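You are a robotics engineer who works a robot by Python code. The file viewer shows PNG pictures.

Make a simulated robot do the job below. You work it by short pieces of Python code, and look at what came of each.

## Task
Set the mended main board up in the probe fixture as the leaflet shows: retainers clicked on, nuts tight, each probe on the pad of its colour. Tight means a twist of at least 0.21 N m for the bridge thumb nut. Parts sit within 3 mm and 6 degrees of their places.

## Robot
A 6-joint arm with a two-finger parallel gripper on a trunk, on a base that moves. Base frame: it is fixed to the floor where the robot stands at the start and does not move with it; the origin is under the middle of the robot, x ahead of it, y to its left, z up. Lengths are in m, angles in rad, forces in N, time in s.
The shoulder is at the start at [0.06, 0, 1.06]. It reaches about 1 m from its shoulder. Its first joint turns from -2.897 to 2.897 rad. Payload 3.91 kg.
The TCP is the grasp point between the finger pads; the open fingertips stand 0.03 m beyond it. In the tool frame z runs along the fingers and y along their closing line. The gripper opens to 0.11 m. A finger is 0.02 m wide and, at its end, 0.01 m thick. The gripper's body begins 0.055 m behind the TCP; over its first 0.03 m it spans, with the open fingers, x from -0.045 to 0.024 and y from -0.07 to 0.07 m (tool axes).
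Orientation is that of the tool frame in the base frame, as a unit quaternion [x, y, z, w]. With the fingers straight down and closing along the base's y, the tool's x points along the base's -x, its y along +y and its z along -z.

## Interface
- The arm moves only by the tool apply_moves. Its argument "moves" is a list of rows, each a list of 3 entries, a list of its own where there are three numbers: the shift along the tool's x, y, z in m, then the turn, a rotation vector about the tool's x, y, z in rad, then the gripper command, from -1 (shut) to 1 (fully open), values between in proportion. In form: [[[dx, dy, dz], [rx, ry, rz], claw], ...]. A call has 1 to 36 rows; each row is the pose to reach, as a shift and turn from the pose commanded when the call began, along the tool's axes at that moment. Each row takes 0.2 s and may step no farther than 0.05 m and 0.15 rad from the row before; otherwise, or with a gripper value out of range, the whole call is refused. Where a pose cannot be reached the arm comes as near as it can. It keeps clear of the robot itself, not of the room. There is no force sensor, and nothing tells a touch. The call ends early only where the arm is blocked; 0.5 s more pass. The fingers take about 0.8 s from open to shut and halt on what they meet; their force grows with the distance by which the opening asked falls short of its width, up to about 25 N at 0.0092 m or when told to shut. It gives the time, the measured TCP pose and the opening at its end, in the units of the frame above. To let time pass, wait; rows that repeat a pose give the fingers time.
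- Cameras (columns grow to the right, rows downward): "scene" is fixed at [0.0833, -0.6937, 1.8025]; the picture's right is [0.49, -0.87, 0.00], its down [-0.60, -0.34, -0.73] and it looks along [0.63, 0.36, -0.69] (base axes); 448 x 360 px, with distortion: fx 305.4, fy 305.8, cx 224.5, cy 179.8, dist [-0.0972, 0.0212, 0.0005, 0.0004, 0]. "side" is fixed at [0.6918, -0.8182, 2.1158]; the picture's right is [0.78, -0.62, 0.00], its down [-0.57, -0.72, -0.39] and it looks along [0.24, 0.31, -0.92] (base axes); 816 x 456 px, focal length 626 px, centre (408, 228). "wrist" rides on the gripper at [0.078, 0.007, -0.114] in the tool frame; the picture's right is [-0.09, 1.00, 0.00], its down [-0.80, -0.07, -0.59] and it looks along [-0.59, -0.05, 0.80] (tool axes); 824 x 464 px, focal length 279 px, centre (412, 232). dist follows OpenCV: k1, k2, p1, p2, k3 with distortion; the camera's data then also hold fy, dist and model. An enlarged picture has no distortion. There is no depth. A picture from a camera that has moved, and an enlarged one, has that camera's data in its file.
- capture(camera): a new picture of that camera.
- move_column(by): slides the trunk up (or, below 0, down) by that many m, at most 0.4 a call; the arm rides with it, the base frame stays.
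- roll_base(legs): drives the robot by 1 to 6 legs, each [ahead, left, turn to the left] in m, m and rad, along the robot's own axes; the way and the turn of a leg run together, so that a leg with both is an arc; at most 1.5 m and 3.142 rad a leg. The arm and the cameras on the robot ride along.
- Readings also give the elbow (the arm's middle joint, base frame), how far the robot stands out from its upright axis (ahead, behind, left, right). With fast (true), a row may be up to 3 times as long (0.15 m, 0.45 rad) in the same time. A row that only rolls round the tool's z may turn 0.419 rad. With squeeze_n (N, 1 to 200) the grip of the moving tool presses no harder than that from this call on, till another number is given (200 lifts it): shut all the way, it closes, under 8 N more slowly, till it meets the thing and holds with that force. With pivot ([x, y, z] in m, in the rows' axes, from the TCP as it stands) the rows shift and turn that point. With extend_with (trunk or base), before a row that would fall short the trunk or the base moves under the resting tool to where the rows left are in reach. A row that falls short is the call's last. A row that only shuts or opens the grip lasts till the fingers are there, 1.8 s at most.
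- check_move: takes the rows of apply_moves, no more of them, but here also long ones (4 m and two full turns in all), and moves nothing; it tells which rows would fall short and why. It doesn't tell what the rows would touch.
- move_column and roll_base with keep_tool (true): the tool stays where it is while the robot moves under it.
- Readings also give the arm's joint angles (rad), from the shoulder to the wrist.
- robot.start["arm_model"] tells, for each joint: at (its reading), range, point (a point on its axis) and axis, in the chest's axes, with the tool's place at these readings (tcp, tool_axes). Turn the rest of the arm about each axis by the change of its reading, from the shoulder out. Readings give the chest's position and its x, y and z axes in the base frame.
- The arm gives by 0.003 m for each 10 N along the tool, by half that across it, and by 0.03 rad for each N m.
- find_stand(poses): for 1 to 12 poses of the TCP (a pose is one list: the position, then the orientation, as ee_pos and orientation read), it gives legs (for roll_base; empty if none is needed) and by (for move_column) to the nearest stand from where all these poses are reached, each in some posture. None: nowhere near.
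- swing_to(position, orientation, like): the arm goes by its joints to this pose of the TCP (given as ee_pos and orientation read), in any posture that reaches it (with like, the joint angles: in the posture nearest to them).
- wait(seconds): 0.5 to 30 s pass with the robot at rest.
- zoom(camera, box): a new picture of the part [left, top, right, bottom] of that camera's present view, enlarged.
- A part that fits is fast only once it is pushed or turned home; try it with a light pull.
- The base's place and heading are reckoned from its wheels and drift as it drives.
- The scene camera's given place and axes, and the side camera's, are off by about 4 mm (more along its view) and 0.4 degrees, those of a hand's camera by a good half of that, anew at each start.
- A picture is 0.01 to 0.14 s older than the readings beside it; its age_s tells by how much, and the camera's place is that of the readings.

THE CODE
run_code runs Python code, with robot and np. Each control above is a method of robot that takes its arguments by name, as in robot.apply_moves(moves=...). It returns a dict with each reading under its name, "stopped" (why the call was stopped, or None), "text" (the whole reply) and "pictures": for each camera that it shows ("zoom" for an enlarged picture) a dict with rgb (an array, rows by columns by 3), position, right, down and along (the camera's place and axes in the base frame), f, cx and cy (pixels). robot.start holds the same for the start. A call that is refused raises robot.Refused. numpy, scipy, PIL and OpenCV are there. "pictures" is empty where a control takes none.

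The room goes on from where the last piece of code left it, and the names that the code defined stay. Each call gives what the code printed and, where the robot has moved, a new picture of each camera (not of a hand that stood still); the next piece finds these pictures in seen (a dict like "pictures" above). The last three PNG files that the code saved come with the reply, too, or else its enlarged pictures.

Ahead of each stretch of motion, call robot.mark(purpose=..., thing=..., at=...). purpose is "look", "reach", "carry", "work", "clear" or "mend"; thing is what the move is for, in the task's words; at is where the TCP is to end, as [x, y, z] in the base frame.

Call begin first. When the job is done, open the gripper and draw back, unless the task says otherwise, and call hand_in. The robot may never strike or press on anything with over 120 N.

Request:
begin()

```text
The code runs in /workdir/runs/start0.
time: 0.0
ee_pos: [0.4515, 0.0586, 1.2065]
orientation: [0.0, 1.0, 0.0, 0.001]
gripper_width: 0.1098
joint angles: [-0.316, 0.195, 0.0, 1.457, 0.0, 1.491, 0.316]
elbow: [0.0946, 0.01, 1.4931]
trunk travel left (down, up): [-0.475, 0.065]
robot x, y, heading: [-0.0002, 0.0003, -0.004]
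stands out: [0.497, 0.28, 0.28, 0.28]
chest position: [0.0006, 0.0001, 1.0596]
chest axes: [[1.0, 0.0, -0.0005], [0.0, 1.0, -0.0002], [0.0005, 0.0002, 1.0]]
at 0 s; pictures: scene, wrist, side
```

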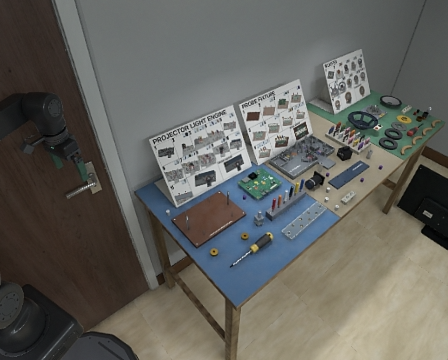

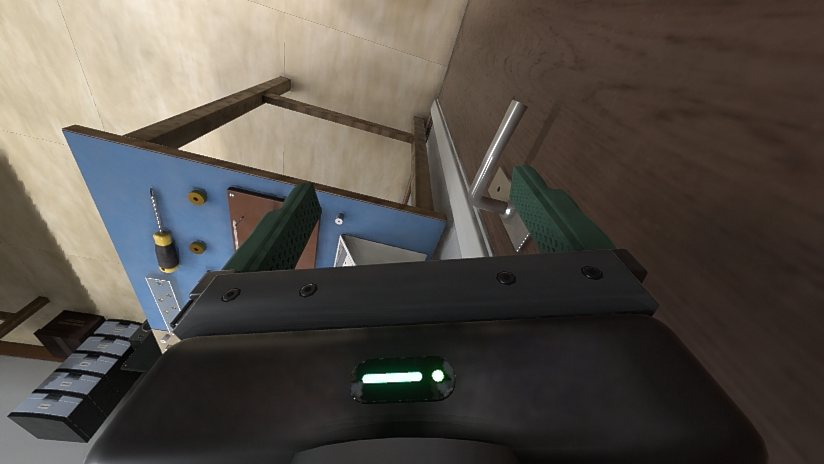

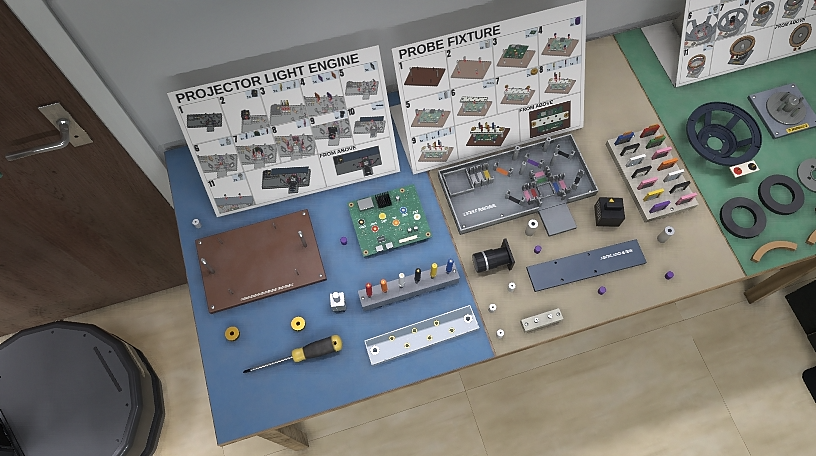

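```python
from PIL import Image
import json
print({k:(v if k!='pictures' else None) for k,v in robot.start.items()})
def save(p,name):
    Image.fromarray(np.asarray(p['rgb']).astype('uint8')).save(name)
def zoom(cam,box,name=None):
    r=robot.zoom(camera=cam,box=box)
    p=r['pictures']['zoom']
    if name: save(p,name)
    return p
z1=zoom('side',[385,0,595,180],'z1.png')
print({k:v for k,v in z1.items() if k!='rgb'}, z1['rgb'].shape)
```

```text
{'stopped': None, 'text': 'time: 0.0\nee_pos: [0.4515, 0.0586, 1.2065]\norientation: [0.0, 1.0, 0.0, 0.001]\ngripper_width: 0.1098\njoint angles: [-0.316, 0.195, 0.0, 1.457, 0.0, 1.491, 0.316]\nelbow: [0.0946, 0.01, 1.4931]\ntrunk travel left (down, up): [-0.475, 0.065]\nrobot x, y, heading: [-0.0002, 0.0003, -0.004]\nstands out: [0.497, 0.28, 0.28, 0.28]\nchest position: [0.0006, 0.0001, 1.0596]\nchest axes: [[1.0, 0.0, -0.0005], [0.0, 1.0, -0.0002], [0.0005, 0.0002, 1.0]]', 'time': 0.0, 'ee_pos': [0.4515, 0.0586, 1.2065], 'orientation': [0.0, 1.0, 0.0, 0.001], 'gripper_width': 0.1098, 'joint angles': [-0.316, 0.195, 0.0, 1.457, 0.0, 1.491, 0.316], 'elbow': [0.0946, 0.01, 1.4931], 'trunk travel left (down, up)': [-0.475, 0.065], 'robot x, y, heading': [-0.0002, 0.0003, -0.004], 'stands out': [0.497, 0.28, 0.28, 0.28], 'chest position': [0.0006, 0.0001, 1.0596], 'chest axes': [[1.0, 0.0, -0.0005], [0.0, 1.0, -0.0002], [0.0005, 0.0002, 1.0]], 'pictures': None, 'arm_model': {'at': [-0.31521, 0.19548, 0.0, 1.45648, -0.00017, 1.48964, 0.31521], 'range': [[-2.86234, 2.86234], [-1.46608, 2.05949], [0.0, 0.0], [0.03491, 2.6529], [-2.86234, 2.86234], [-2.00713, 2.00713], [-3.00197, 3.00197]], 'point': [[0.0596, -0.0002, -0.1799], [0.0595, -0.0002, 0.0001], [0.0833, 0.0075, 0.1267], [0.0921, 0.0104, 0.4317], [0.1974, 0.0447, 0.3726],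 [0.4496, 0.0584, 0.3528], [0.4496, 0.0585, 0.2828]], 'axis': [[0.0005, 0.0002, -1.0], [-0.31, 0.9507, 0.0001], [0.0, 0.0, 0.0], [-0.31, 0.9507, 0.0001], [0.9477, 0.309, -0.0806], [-0.31, 0.9507, 0.0], [0.0004, 0.0001, -1.0]], 'slides': [False, False, False, False, False, False, False], 'tcp': [0.4497, 0.0585, 0.1478], 'tool_axes': [[-1.0, 0.0, -0.0004], [0.0, 1.0, 0.0001], [0.0004, 0.0001, -1.0]]}}
{'position': array([ 0.6918, -0.8182,  2.1158]), 'right': array([ 0.7831, -0.6219,  0.    ]), 'down': array([-0.572 , -0.7203, -0.3923]), 'along': array([ 0.2439,  0.3072, -0.9199]), 'f': 1586.9, 'cx': 200.3, 'cy': 577.6, 'age_s': 0.065} (456, 816, 3)
at 0 s; pictures: z1.png
```

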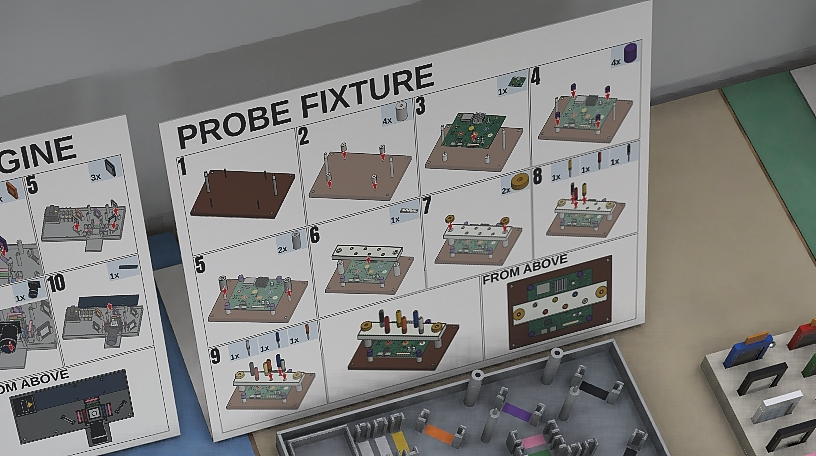

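```python
z=zoom('side',[390,40,500,102],'z1.png')
z=zoom('side',[480,10,600,78],'z2.png')
z=zoom('side',[400,85,510,147],'z3.png')
```

```text
at 0 s; pictures: z1.png, z2.png, z3.png
```

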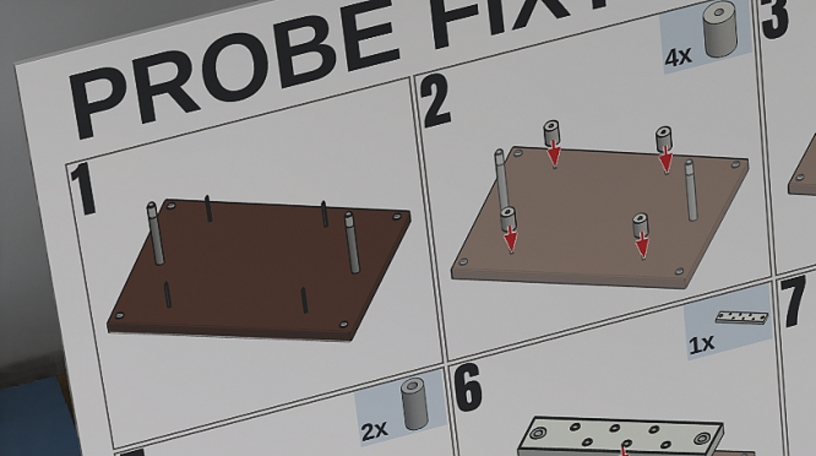

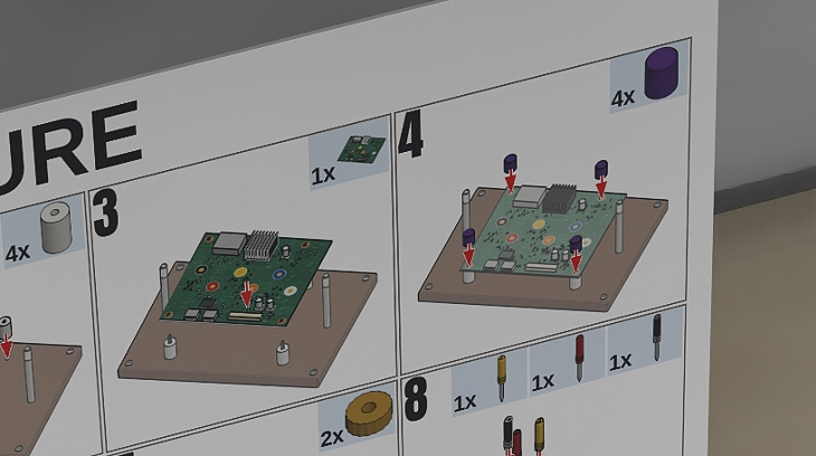

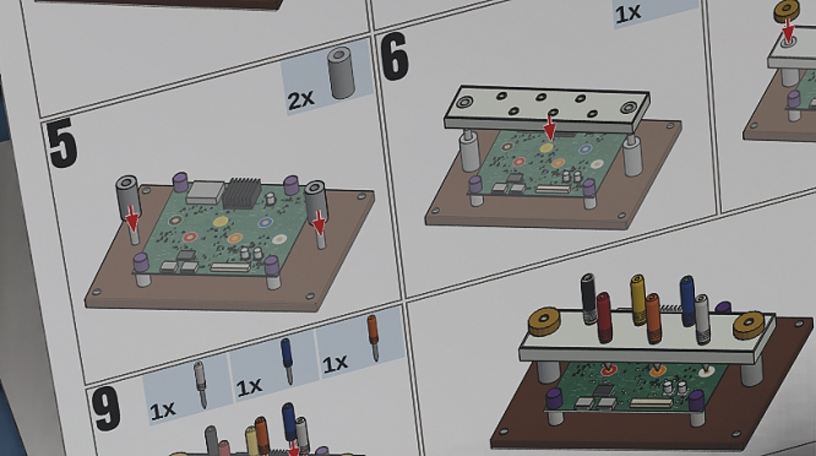

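```python
z=zoom('side',[485,55,595,117],'z1.png')
z=zoom('side',[400,115,520,180],'z2.png')
z=zoom('side',[485,90,595,152],'z3.png')
```

```text
at 0 s; pictures: z1.png, z2.png, z3.png
```

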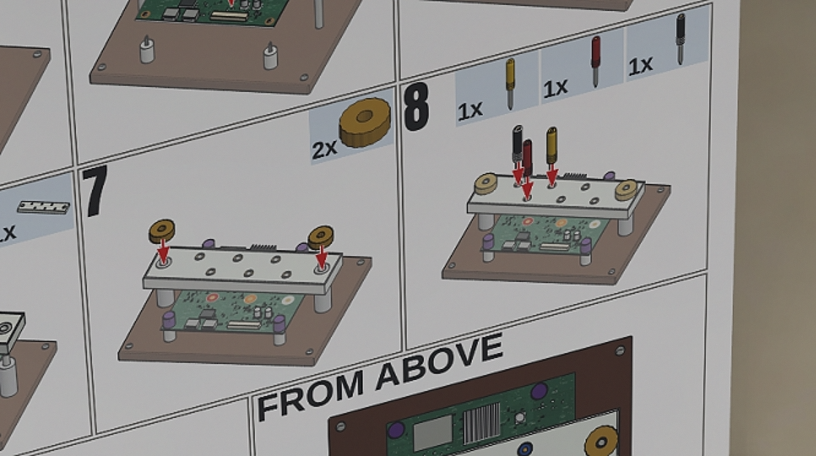

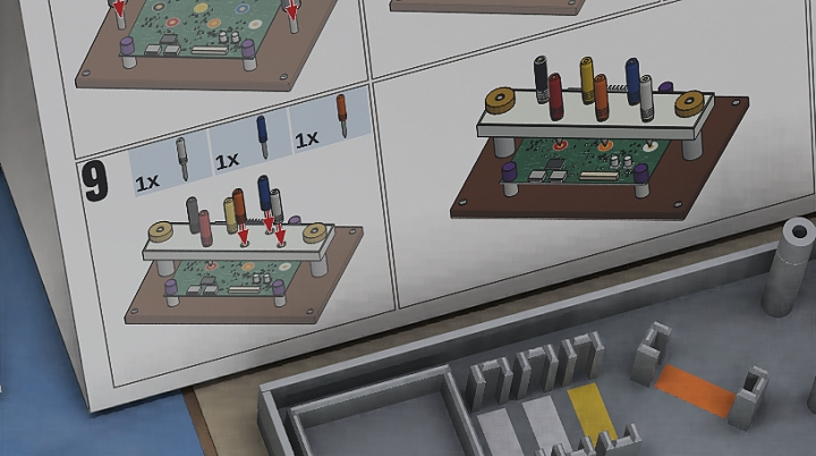

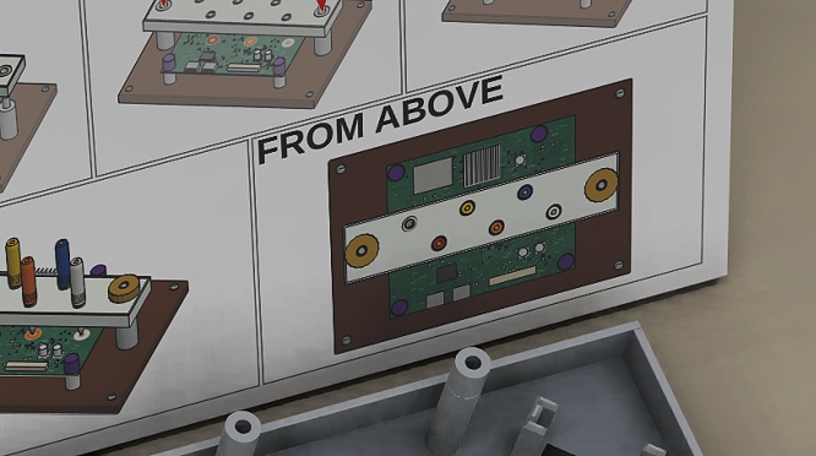

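```python
z=zoom('side',[180,200,380,320],'z1.png')
z=zoom('side',[310,180,500,300],'z2.png')
z=zoom('side',[460,200,700,350],'z3.png')
```

```text
at 0 s; pictures: z1.png, z2.png, z3.png
```

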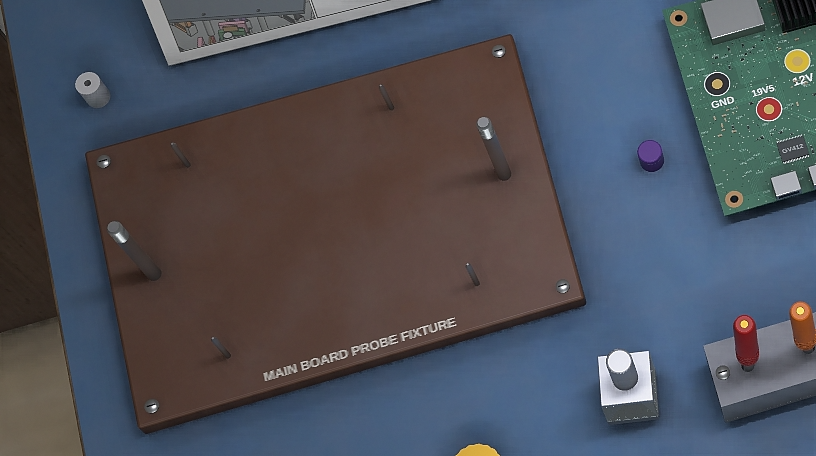

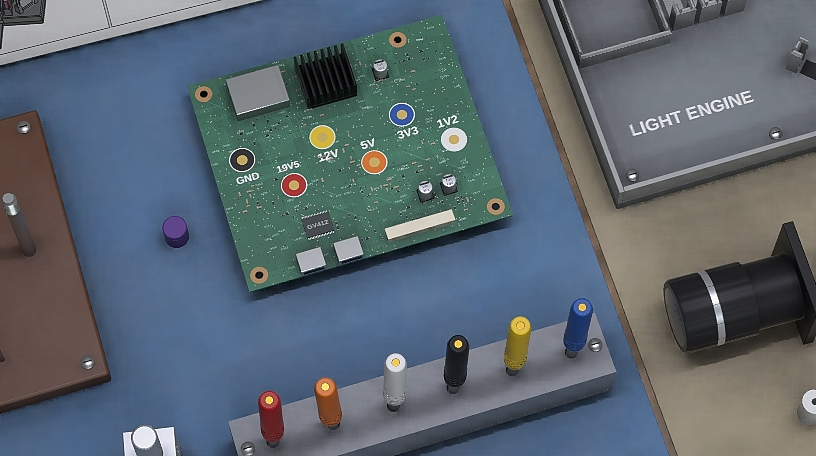

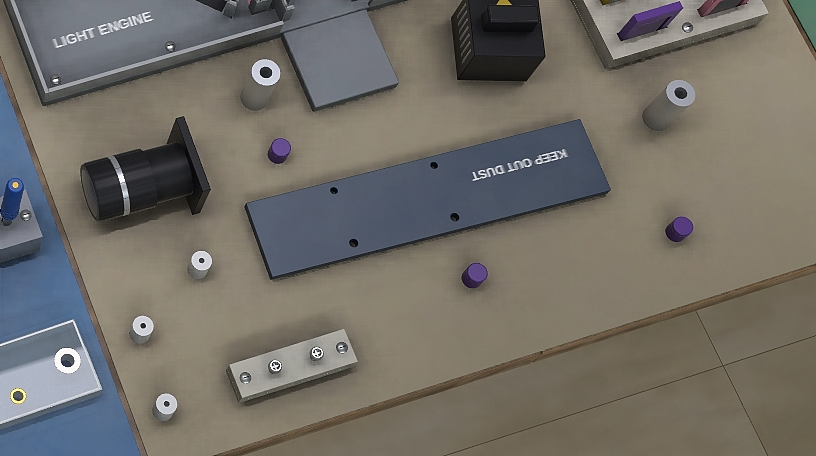

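```python
z=zoom('side',[350,285,520,375],'z1.png')
z=zoom('side',[215,280,365,380],'z2.png')
z=zoom('scene',[150,130,390,280],'z3.png')
```

```text
at 0 s; pictures: z1.png, z2.png, z3.png
```

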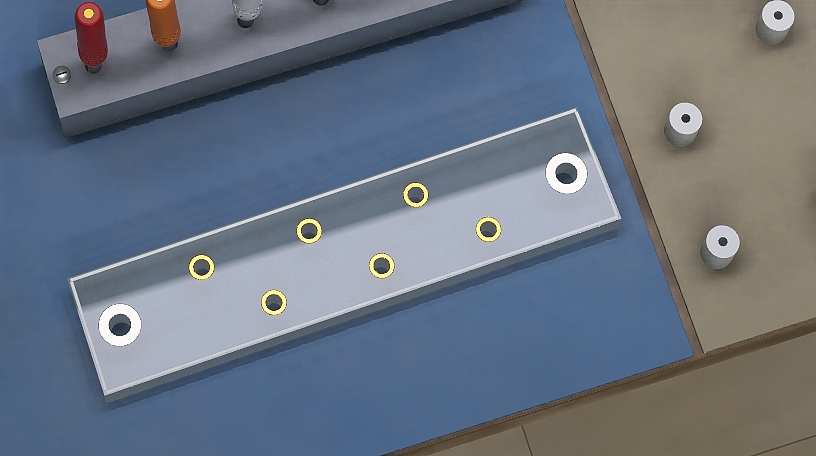

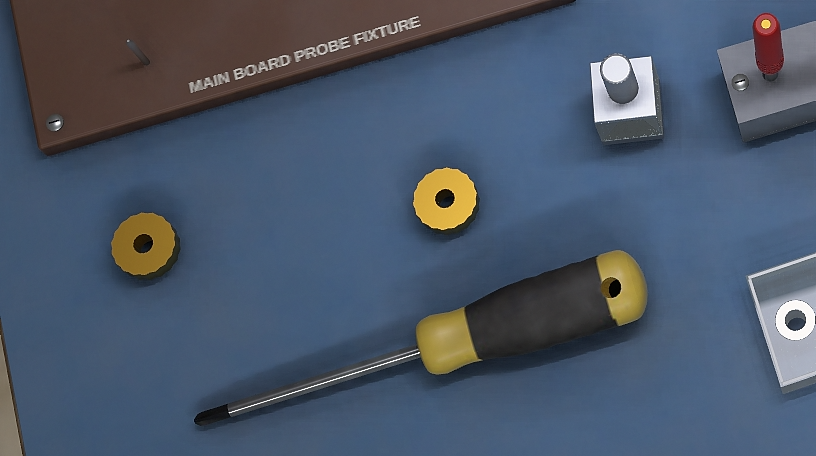

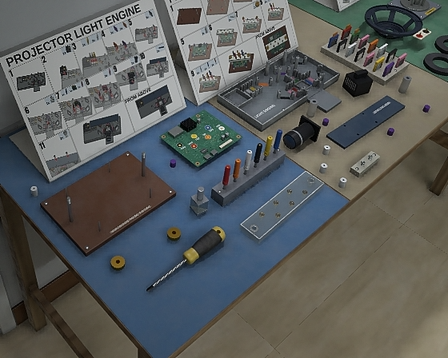

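```python
import cv2
from scipy.spatial.transform import Rotation as Rot
from scipy.optimize import least_squares
np.set_printoptions(precision=4,suppress=True,linewidth=160)
def ray(p,u,v):
    d=np.array(p['right'])*(u-p['cx'])/p['f']+np.array(p['down'])*(v-p['cy'])/p.get('fy',p['f'])+np.array(p['along'])
    return np.array(p['position'],float),d/np.linalg.norm(d)
def proj(p,X):
    X=np.asarray(X,float)-np.array(p['position'])
    z=X@np.array(p['along'])
    return np.stack([p['cx']+p['f']*(X@np.array(p['right']))/z,p['cy']+p.get('fy',p['f'])*(X@np.array(p['down']))/z],-1)
def onz(p,u,v,z):
    o,d=ray(p,u,v); return o+d*(z-o[2])/d[2]
def tri(*obs):
    A=np.zeros((3,3));b=np.zeros(3);R=[]
    for p,u,v in obs:
        o,d=ray(p,u,v);M=np.eye(3)-np.outer(d,d);A+=M;b+=M@o;R.append((o,M))
    X=np.linalg.solve(A,b)
    return X,[float(np.linalg.norm(M@(X-o))) for o,M in R]
sA=zoom('side',[180,200,380,320],'z1.png')
cA=zoom('scene',[160,180,260,260],'z2.png')
cB=zoom('scene',[230,160,330,240],'z3.png')
for p in (sA,cA): print({k:v for k,v in p.items() if k!='rgb'})
print({k:v for k,v in robot.start['pictures']['scene'].items() if k!='rgb'})
print({k:v for k,v in robot.start['pictures']['wrist'].items() if k!='rgb'})
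```

```text
{'position': array([ 0.6918, -0.8182,  2.1158]), 'right': array([ 0.7831, -0.6219,  0.    ]), 'down': array([-0.572 , -0.7203, -0.3923]), 'along': array([ 0.2439,  0.3072, -0.9199]), 'f': 2380.4, 'cx': 894.4, 'cy': 106.4, 'age_s': 0.065}
{'position': array([ 0.0833, -0.6937,  1.8025]), 'right': array([ 0.49  , -0.8717,  0.    ]), 'down': array([-0.5984, -0.3363, -0.7272]), 'along': array([ 0.6339,  0.3563, -0.6864]), 'f': 1354.7, 'cx': 289.2, 'cy': -0.9, 'age_s': 0.052}
{'position': array([ 0.0833, -0.6937,  1.8025]), 'right': array([ 0.49  , -0.8717,  0.    ]), 'down': array([-0.5984, -0.3363, -0.7272]), 'along': array([ 0.6339,  0.3563, -0.6864]), 'f': 305.4, 'cx': 224.5, 'cy': 179.8, 'fy': 305.8, 'dist': array([-0.0972,  0.0212,  0.0005,  0.0004,  0.    ]), 'model': 'radial', 'age_s': 0.052}
{'position': array([0.3721, 0.0642, 1.3205]), 'right': array([ 0.087 ,  0.9962, -0.0003]), 'down': array([ 0.8014, -0.0699,  0.594 ]), 'along': array([ 0.5918, -0.0519, -0.8045]), 'f': 279.0, 'cx': 412.0, 'cy': 232.0, 'age_s': 0.035}
at 0 s; pictures: z1.png, z2.png, z3.png
```

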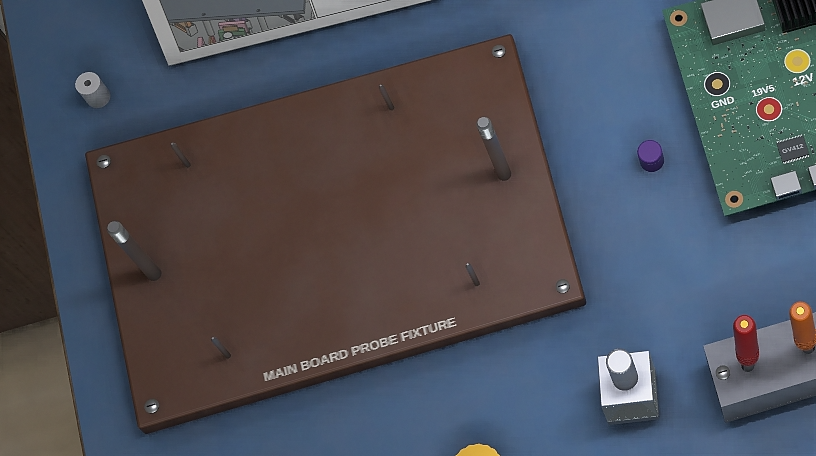

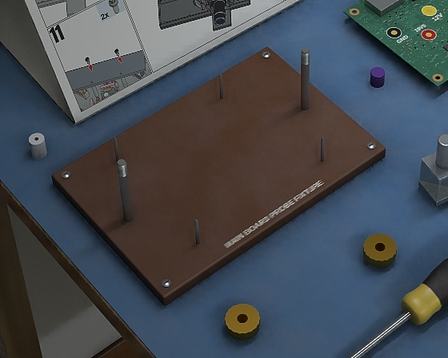

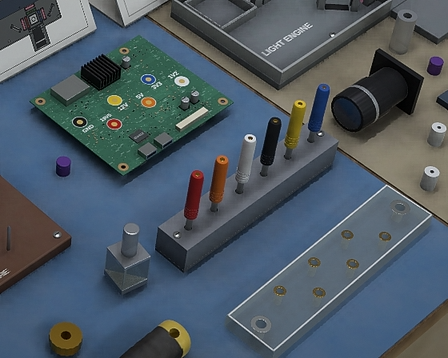

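```python
pts={'scr_BL':((104,162),(66.5,175.5)),'scr_BR':((499,51),(266,55.5)),'scr_FL':((152,406),(167,283.5)),'scr_FR':((563,287),(371.5,146)),
'postL_top':((114,227),(121.5,161.5)),'postR_top':((484,122),(305.5,50.5)),'postL_bot':((153,274),(127,219)),'postR_bot':((504,174),(304.5,108)),
'pinBL_b':((187,164),(117,161)),'pinBR_b':((391,107),(221.5,98)),'pinFL_b':((227,356),(198,243)),'pinFR_b':((476,284),(323,160)),
'pinBL_t':((173,144),(115,137)),'pinBR_t':((381,85),(220.5,74)),'pinFL_t':((212,338),(196.5,220)),'pinFR_t':((468,264),(323.5,137)),
'sp0':((87,82),(37,138)),'ret0':((650,150),(377.5,72)),'gnd':((717,84),(394,32)),'red':((769,109),(429,35))}
for k,(a,b) in pts.items():
    X,e=tri((sA,*a),(cA,*b)); print(k,X,np.round(e,4))
```

```text
scr_BL [ 0.6521 -0.1494  0.8676] [0.0011 0.0011]
scr_BR [ 0.8661 -0.2302  0.8676] [0.0022 0.0022]
scr_FL [ 0.5988 -0.2898  0.8701] [0.0008 0.0008]
scr_FR [ 0.8118 -0.3711  0.8706] [0.0023 0.0023]
postL_top [ 0.6396 -0.2248  0.944 ] [0.0014 0.0014]
postR_top [ 0.8255 -0.295   0.943 ] [0.0021 0.0021]
postL_bot [ 0.6386 -0.2234  0.8675] [0.0015 0.0015]
postR_bot [ 0.8249 -0.295   0.8677] [0.002 0.002]
pinBL_b [ 0.6881 -0.1787  0.8667] [0.0015 0.0015]
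pinBR_b [ 0.7978 -0.2214  0.8679] [0.0018 0.0018]
pinFL_b [ 0.6456 -0.2907  0.8702] [0.0012 0.0012]
pinFR_b [ 0.7752 -0.3409  0.8721] [0.0018 0.0018]
pinBL_t [ 0.6885 -0.1802  0.8995] [0.0018 0.0018]
pinBR_t [ 0.7981 -0.2217  0.8999] [0.0021 0.0021]
pinFL_t [ 0.6458 -0.2906  0.9015] [0.001 0.001]
pinFR_t [ 0.7762 -0.3402  0.9017] [0.0018 0.0018]
sp0 [ 0.6702 -0.1045  0.8742] [0.0011 0.0011]
ret0 [ 0.8977 -0.3343  0.8691] [0.0025 0.0025]
gnd [ 0.9512 -0.3258  0.8717] [0.0029 0.0029]
red [ 0.9653 -0.3565  0.8707] [0.0026 0.0026]
at 0 s; pictures: none, as the robot has not moved
```

```python
S0=robot.start['pictures']['side']
ang=np.arctan2(-0.2302+0.1494,0.8661-0.6521); print(np.degrees(ang))
U=np.array([np.cos(ang),np.sin(ang),0]);V=np.array([-np.sin(ang),np.cos(ang),0])
O=np.array([0.732,-0.260,0])
def uv(X): 
    d=np.asarray(X)-O; return np.array([d@U,d@V,X[2]])
for k,(u,v,z) in {'tableFL':(217,445,.855),'tableF_mid':(495,358,.855),'tableF_r':(745,278,.855),'tableBL':(165,150,.855),
 'sp0':(196,222,.875),'sp1':(512,285,.875),'sp2':(492,307,.875),'sp3':(500,333,.875),'ret0':(344,240,.87),'ret1':(537,249,.87),'ret2':(602,290,.87),'ret3':(670,274,.87),
 'sl0':(533,224,.90),'sl1':(670,229,.90),'nut0':(232,333,.87),'nut1':(298,323,.87),'brL':(375,350,.87),'brR':(468,319,.87),'board':(390,220,.87),'pr_red':(369,285,.94),'pr_blue':(451,262,.94),
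 'leaf1_FL':(217,215,.855),'leaf1_FR':(400,172,.855),'leaf2_FL':(415,173,.855),'leaf2_FR':(585,128,.855)}.items():
    X=onz(S0,u,v,z);print(k,X,uv(X))
print(uv(np.array([0,0,0.])))
z=zoom('scene',[224,180,448,360],'z1.png')
z=zoom('scene',[0,180,224,360],'z2.png')
z=zoom('side',[408,228,816,456],'z3.png')
```

```text
-20.68503672794126
tableFL [ 0.4613 -0.5229  0.855 ] [-0.1604 -0.3416  0.855 ]
tableF_mid [ 0.9864 -0.7284  0.855 ] [ 0.4034 -0.3483  0.855 ]
tableF_r [ 1.513  -0.9307  0.855 ] [ 0.9676 -0.3516  0.855 ]
tableBL [0.7082 0.1055 0.855 ] [-0.1514  0.3335  0.855 ]
sp0 [ 0.6706 -0.1077  0.875 ] [-0.1112  0.1208  0.875 ]
sp1 [ 1.1097 -0.6385  0.875 ] [ 0.4871 -0.2207  0.875 ]
sp2 [ 1.0461 -0.648   0.875 ] [ 0.4309 -0.2521  0.875 ]
sp3 [ 1.0229 -0.6985  0.875 ] [ 0.427  -0.3074  0.875 ]
ret0 [ 0.8972 -0.3387  0.87  ] [ 0.1824 -0.0153  0.87  ]
ret1 [ 1.2072 -0.6113  0.87  ] [ 0.5686 -0.1608  0.87  ]
ret2 [ 1.2503 -0.7619  0.87  ] [ 0.6622 -0.2865  0.87  ]
ret3 [ 1.387  -0.8258  0.87  ] [ 0.8127 -0.298   0.87  ]
sl0 [ 1.227  -0.5694  0.9   ] [ 0.5724 -0.1147  0.9   ]
sl1 [ 1.4453 -0.7575  0.9   ] [ 0.8431 -0.2135  0.9   ]
nut0 [ 0.6008 -0.3617  0.87  ] [-0.0868 -0.1415  0.87  ]
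nut1 [ 0.7168 -0.4275  0.87  ] [ 0.0449 -0.1621  0.87  ]
brL [ 0.8059 -0.5685  0.87  ] [ 0.1781 -0.2625  0.87  ]
brR [ 0.9925 -0.6358  0.87  ] [ 0.3765 -0.2596  0.87  ]
board [ 1.0032 -0.363   0.87  ] [ 0.2901 -0.0006  0.87  ]
pr_red [ 0.8679 -0.4732  0.94  ] [ 0.2024 -0.1515  0.94  ]
pr_blue [ 1.0249 -0.5366  0.94  ] [ 0.3717 -0.1553  0.94  ]
leaf1_FL [ 0.7153 -0.1105  0.855 ] [-0.0684  0.134   0.855 ]
leaf1_FR [ 1.0979 -0.2774  0.855 ] [0.3485 0.113  0.855 ]
leaf2_FL [ 1.1231 -0.3006  0.855 ] [0.3802 0.1001 0.855 ]
leaf2_FR [ 1.5102 -0.4557  0.855 ] [0.7972 0.0918 0.855 ]
[-0.7767 -0.0153  0.    ]
at 0 s; pictures: z1.png, z2.png, z3.png
```

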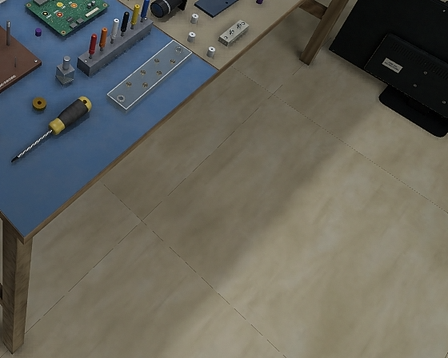

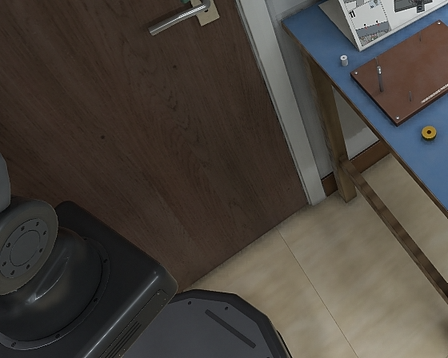

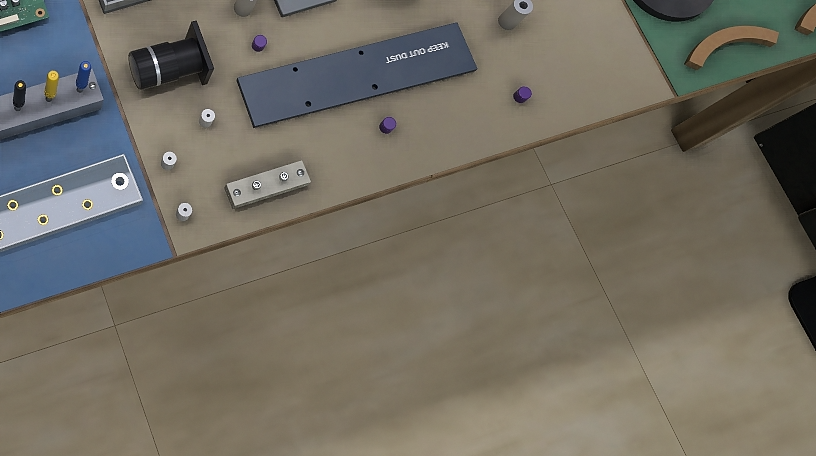

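```python
C0=robot.start['pictures']['scene']
def W(u,v,z): return O+U*u+V*v+np.array([0,0,z])
def proj_d(p,X):
    X=np.asarray(X,float)-np.array(p['position']); z=X@p['along']; x=X@p['right']/z; y=X@p['down']/z
    if 'dist' in p:
        k1,k2,p1,p2,k3=p['dist']; r2=x*x+y*y; s=1+k1*r2+k2*r2*r2
        x,y=x*s+2*p1*x*y+p2*(r2+2*x*x),y*s+p1*(r2+2*y*y)+2*p2*x*y
    return np.array([p['cx']+p['f']*x,p['cy']+p.get('fy',p['f'])*y])
SZ={'side':(816,456),'scene':(448,360),'wrist':(824,464)}
def zoom_at(cam,X,k=6,name=None,ref=None):
    p=ref or {'side':S0,'scene':C0}[cam]
    c=proj_d(p,X); w,h=SZ[cam]; bw,bh=w/k,h/k
    l=min(max(c[0]-bw/2,0),w-bw); t=min(max(c[1]-bh/2,0),h-bh)
    return zoom(cam,[float(l),float(t),float(l+bw),float(t+bh)],name)
spots={'plateL':(-0.07,0.0,.87),'plateR':(0.07,0,.87),'plateFL':(-0.05,-0.07,.87),'plateBL':(-0.07,0.08,.87),'plateFR':(0.07,-0.07,.87),'board':(0.29,0,.87),'ret0':(0.182,-0.015,.87),
'sp123':(0.45,-0.26,.87),'ret1sl0':(0.57,-0.135,.88),'ret2':(0.66,-0.286,.87),'ret3sl1':(0.83,-0.25,.88),'nuts':(-0.02,-0.15,.87),'bridge':(0.277,-0.26,.87),'probes':(0.287,-0.153,.91)}
FZ={}
for k,s in spots.items():
    for cam in ('side','scene'):
        FZ[cam,k]=zoom_at(cam,W(*s))
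def show(p,name,box=None,s=1):
    im=Image.fromarray(np.asarray(p['rgb']).astype('uint8'))
    if box: im=im.crop(box)
    if s!=1: im=im.resize((int(im.width*s),int(im.height*s)),Image.BICUBIC)
    im.save(name)
show(FZ['side','board'],'z1.png',s=1.5); show(FZ['scene','board'],'z2.png',s=2); show(FZ['scene','probes'],'z3.png',s=2)
print(FZ['side','board']['f'],FZ['scene','board']['f'])
```

```text
3758.5 1815.5
at 0 s; pictures: z1.png, z2.png, z3.png
```

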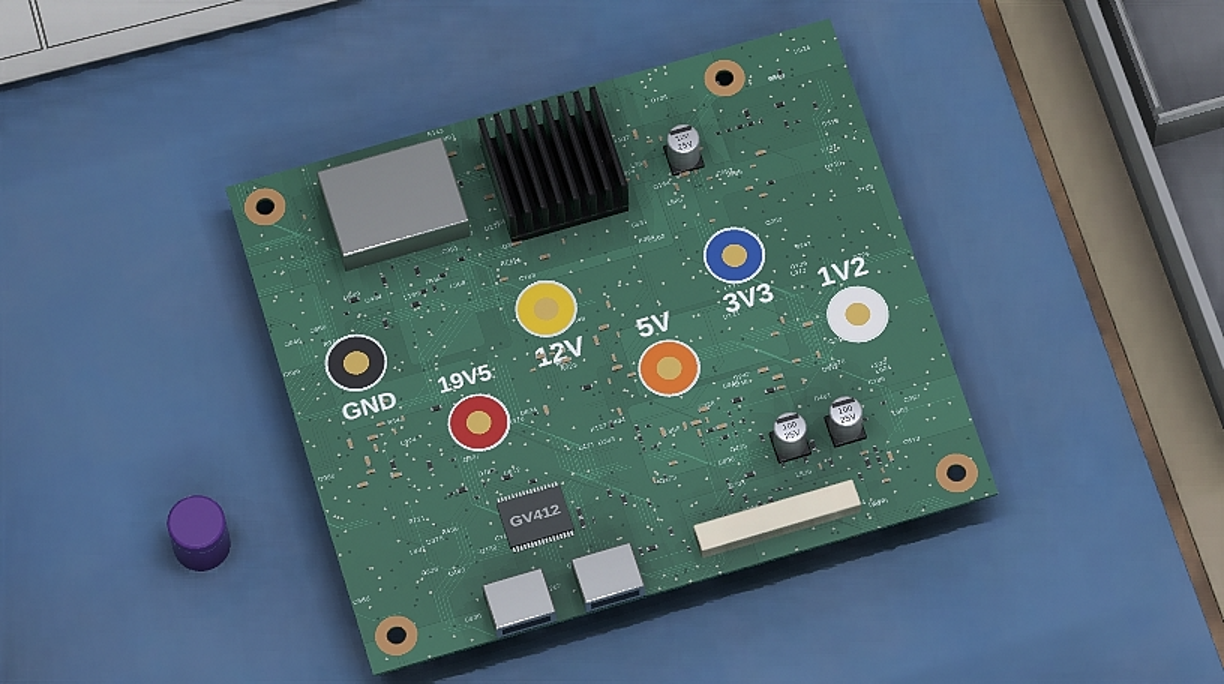

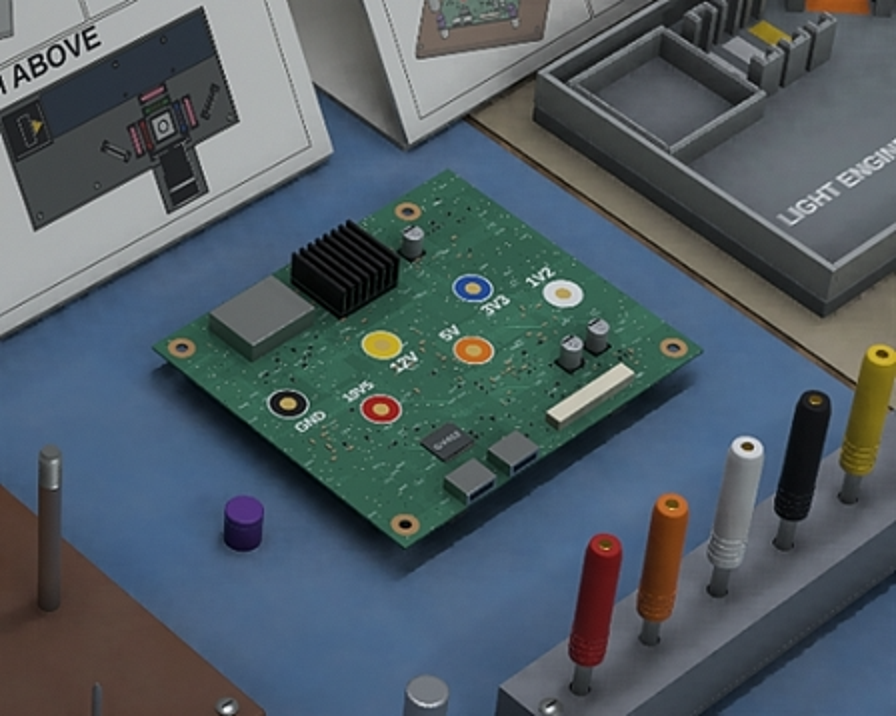

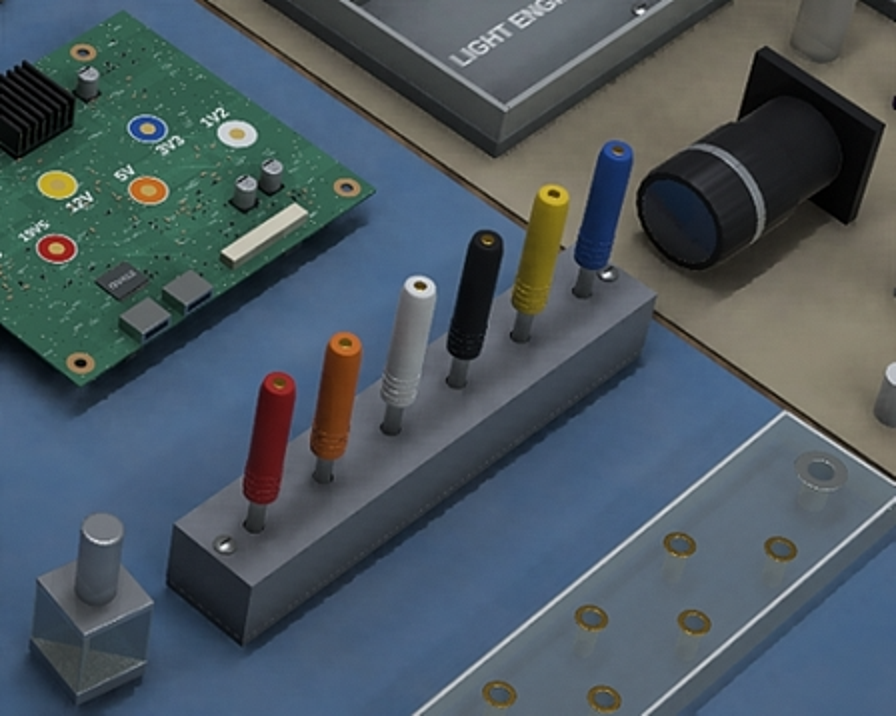

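```python
def pair(k,name):
    a=Image.fromarray(FZ['side',k]['rgb'].astype('uint8')); b=Image.fromarray(FZ['scene',k]['rgb'].astype('uint8'))
    im=Image.new('RGB',(816+448,456)); im.paste(a,(0,0)); im.paste(b,(816,0)); im.save(name)
pair('sp123','z1.png');pair('ret1sl0','z2.png');pair('ret3sl1','z3.png')
```

```text
at 0 s; pictures: z1.png, z2.png, z3.png
```

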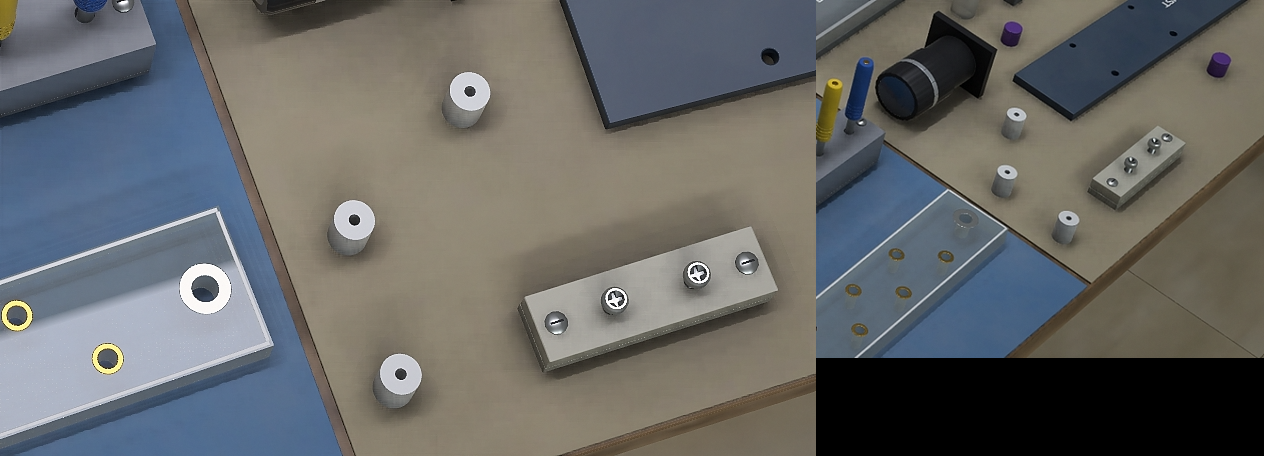

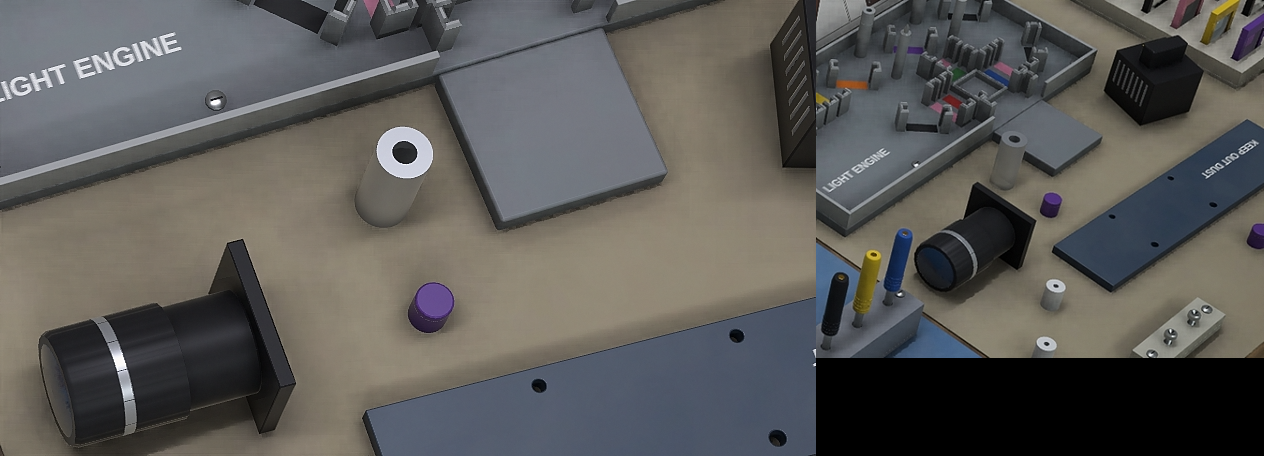

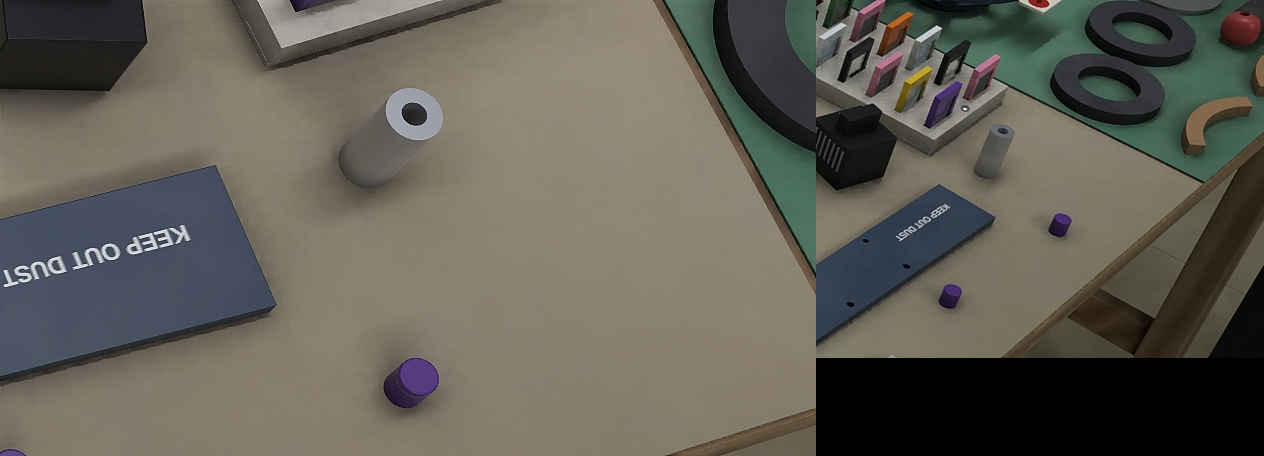

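```python
pair('plateBL','z1.png');pair('plateR','z2.png');pair('nuts','z3.png')
```

```text
at 0 s; pictures: z1.png, z2.png, z3.png
```

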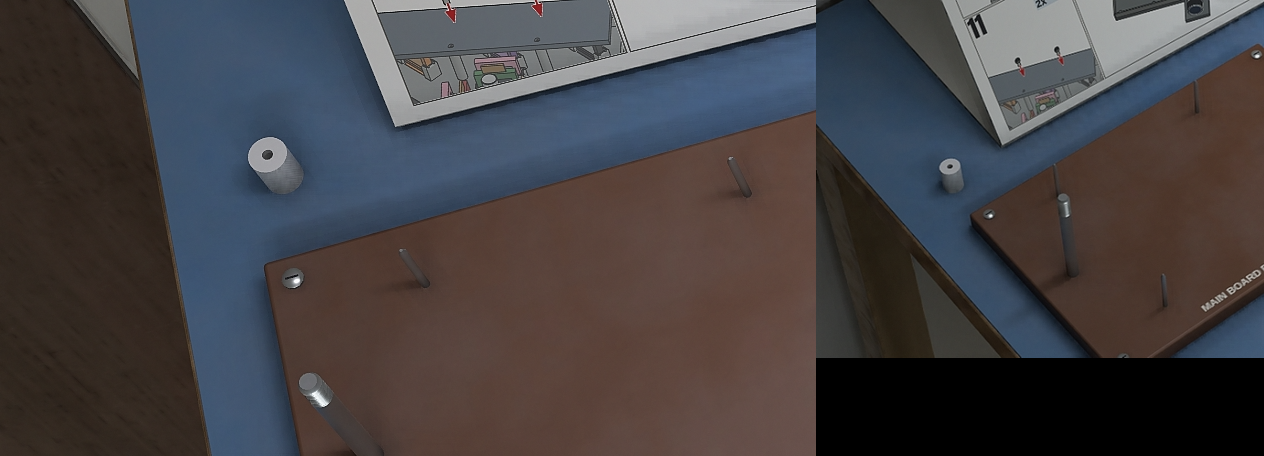

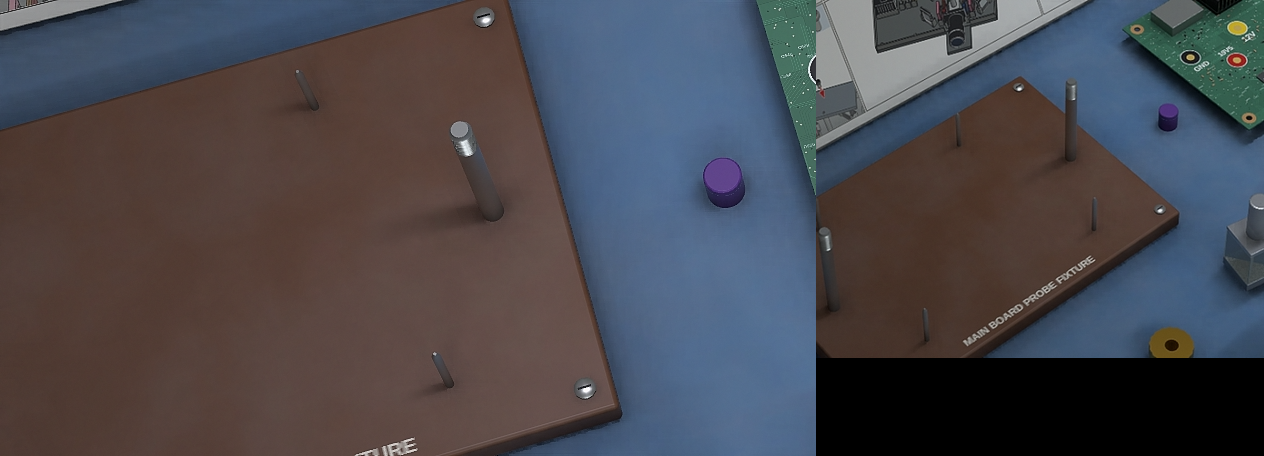

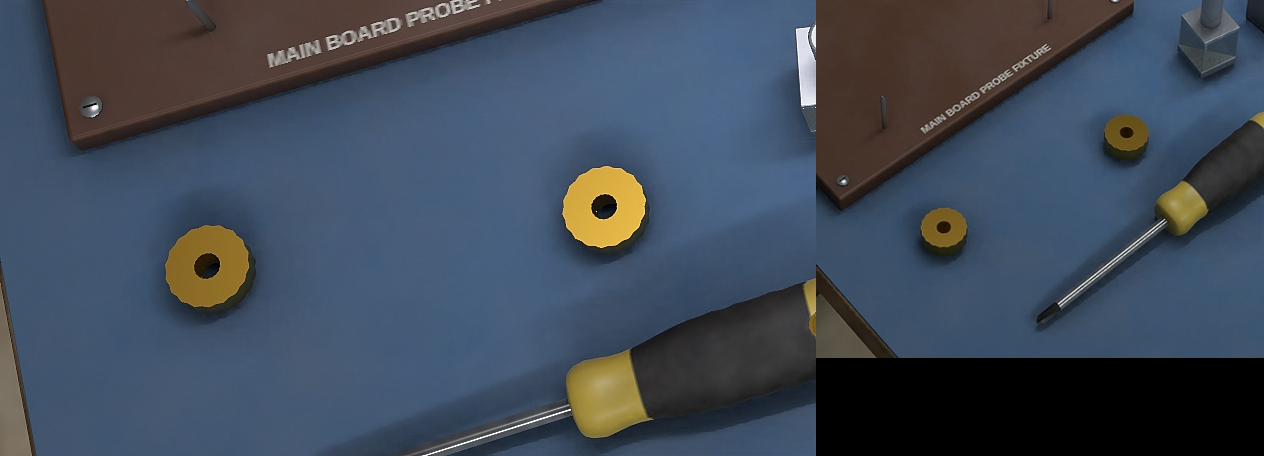

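```python
pair('bridge','z1.png');pair('probes','z2.png');pair('ret2','z3.png')
```

```text
at 0 s; pictures: z1.png, z2.png, z3.png
```

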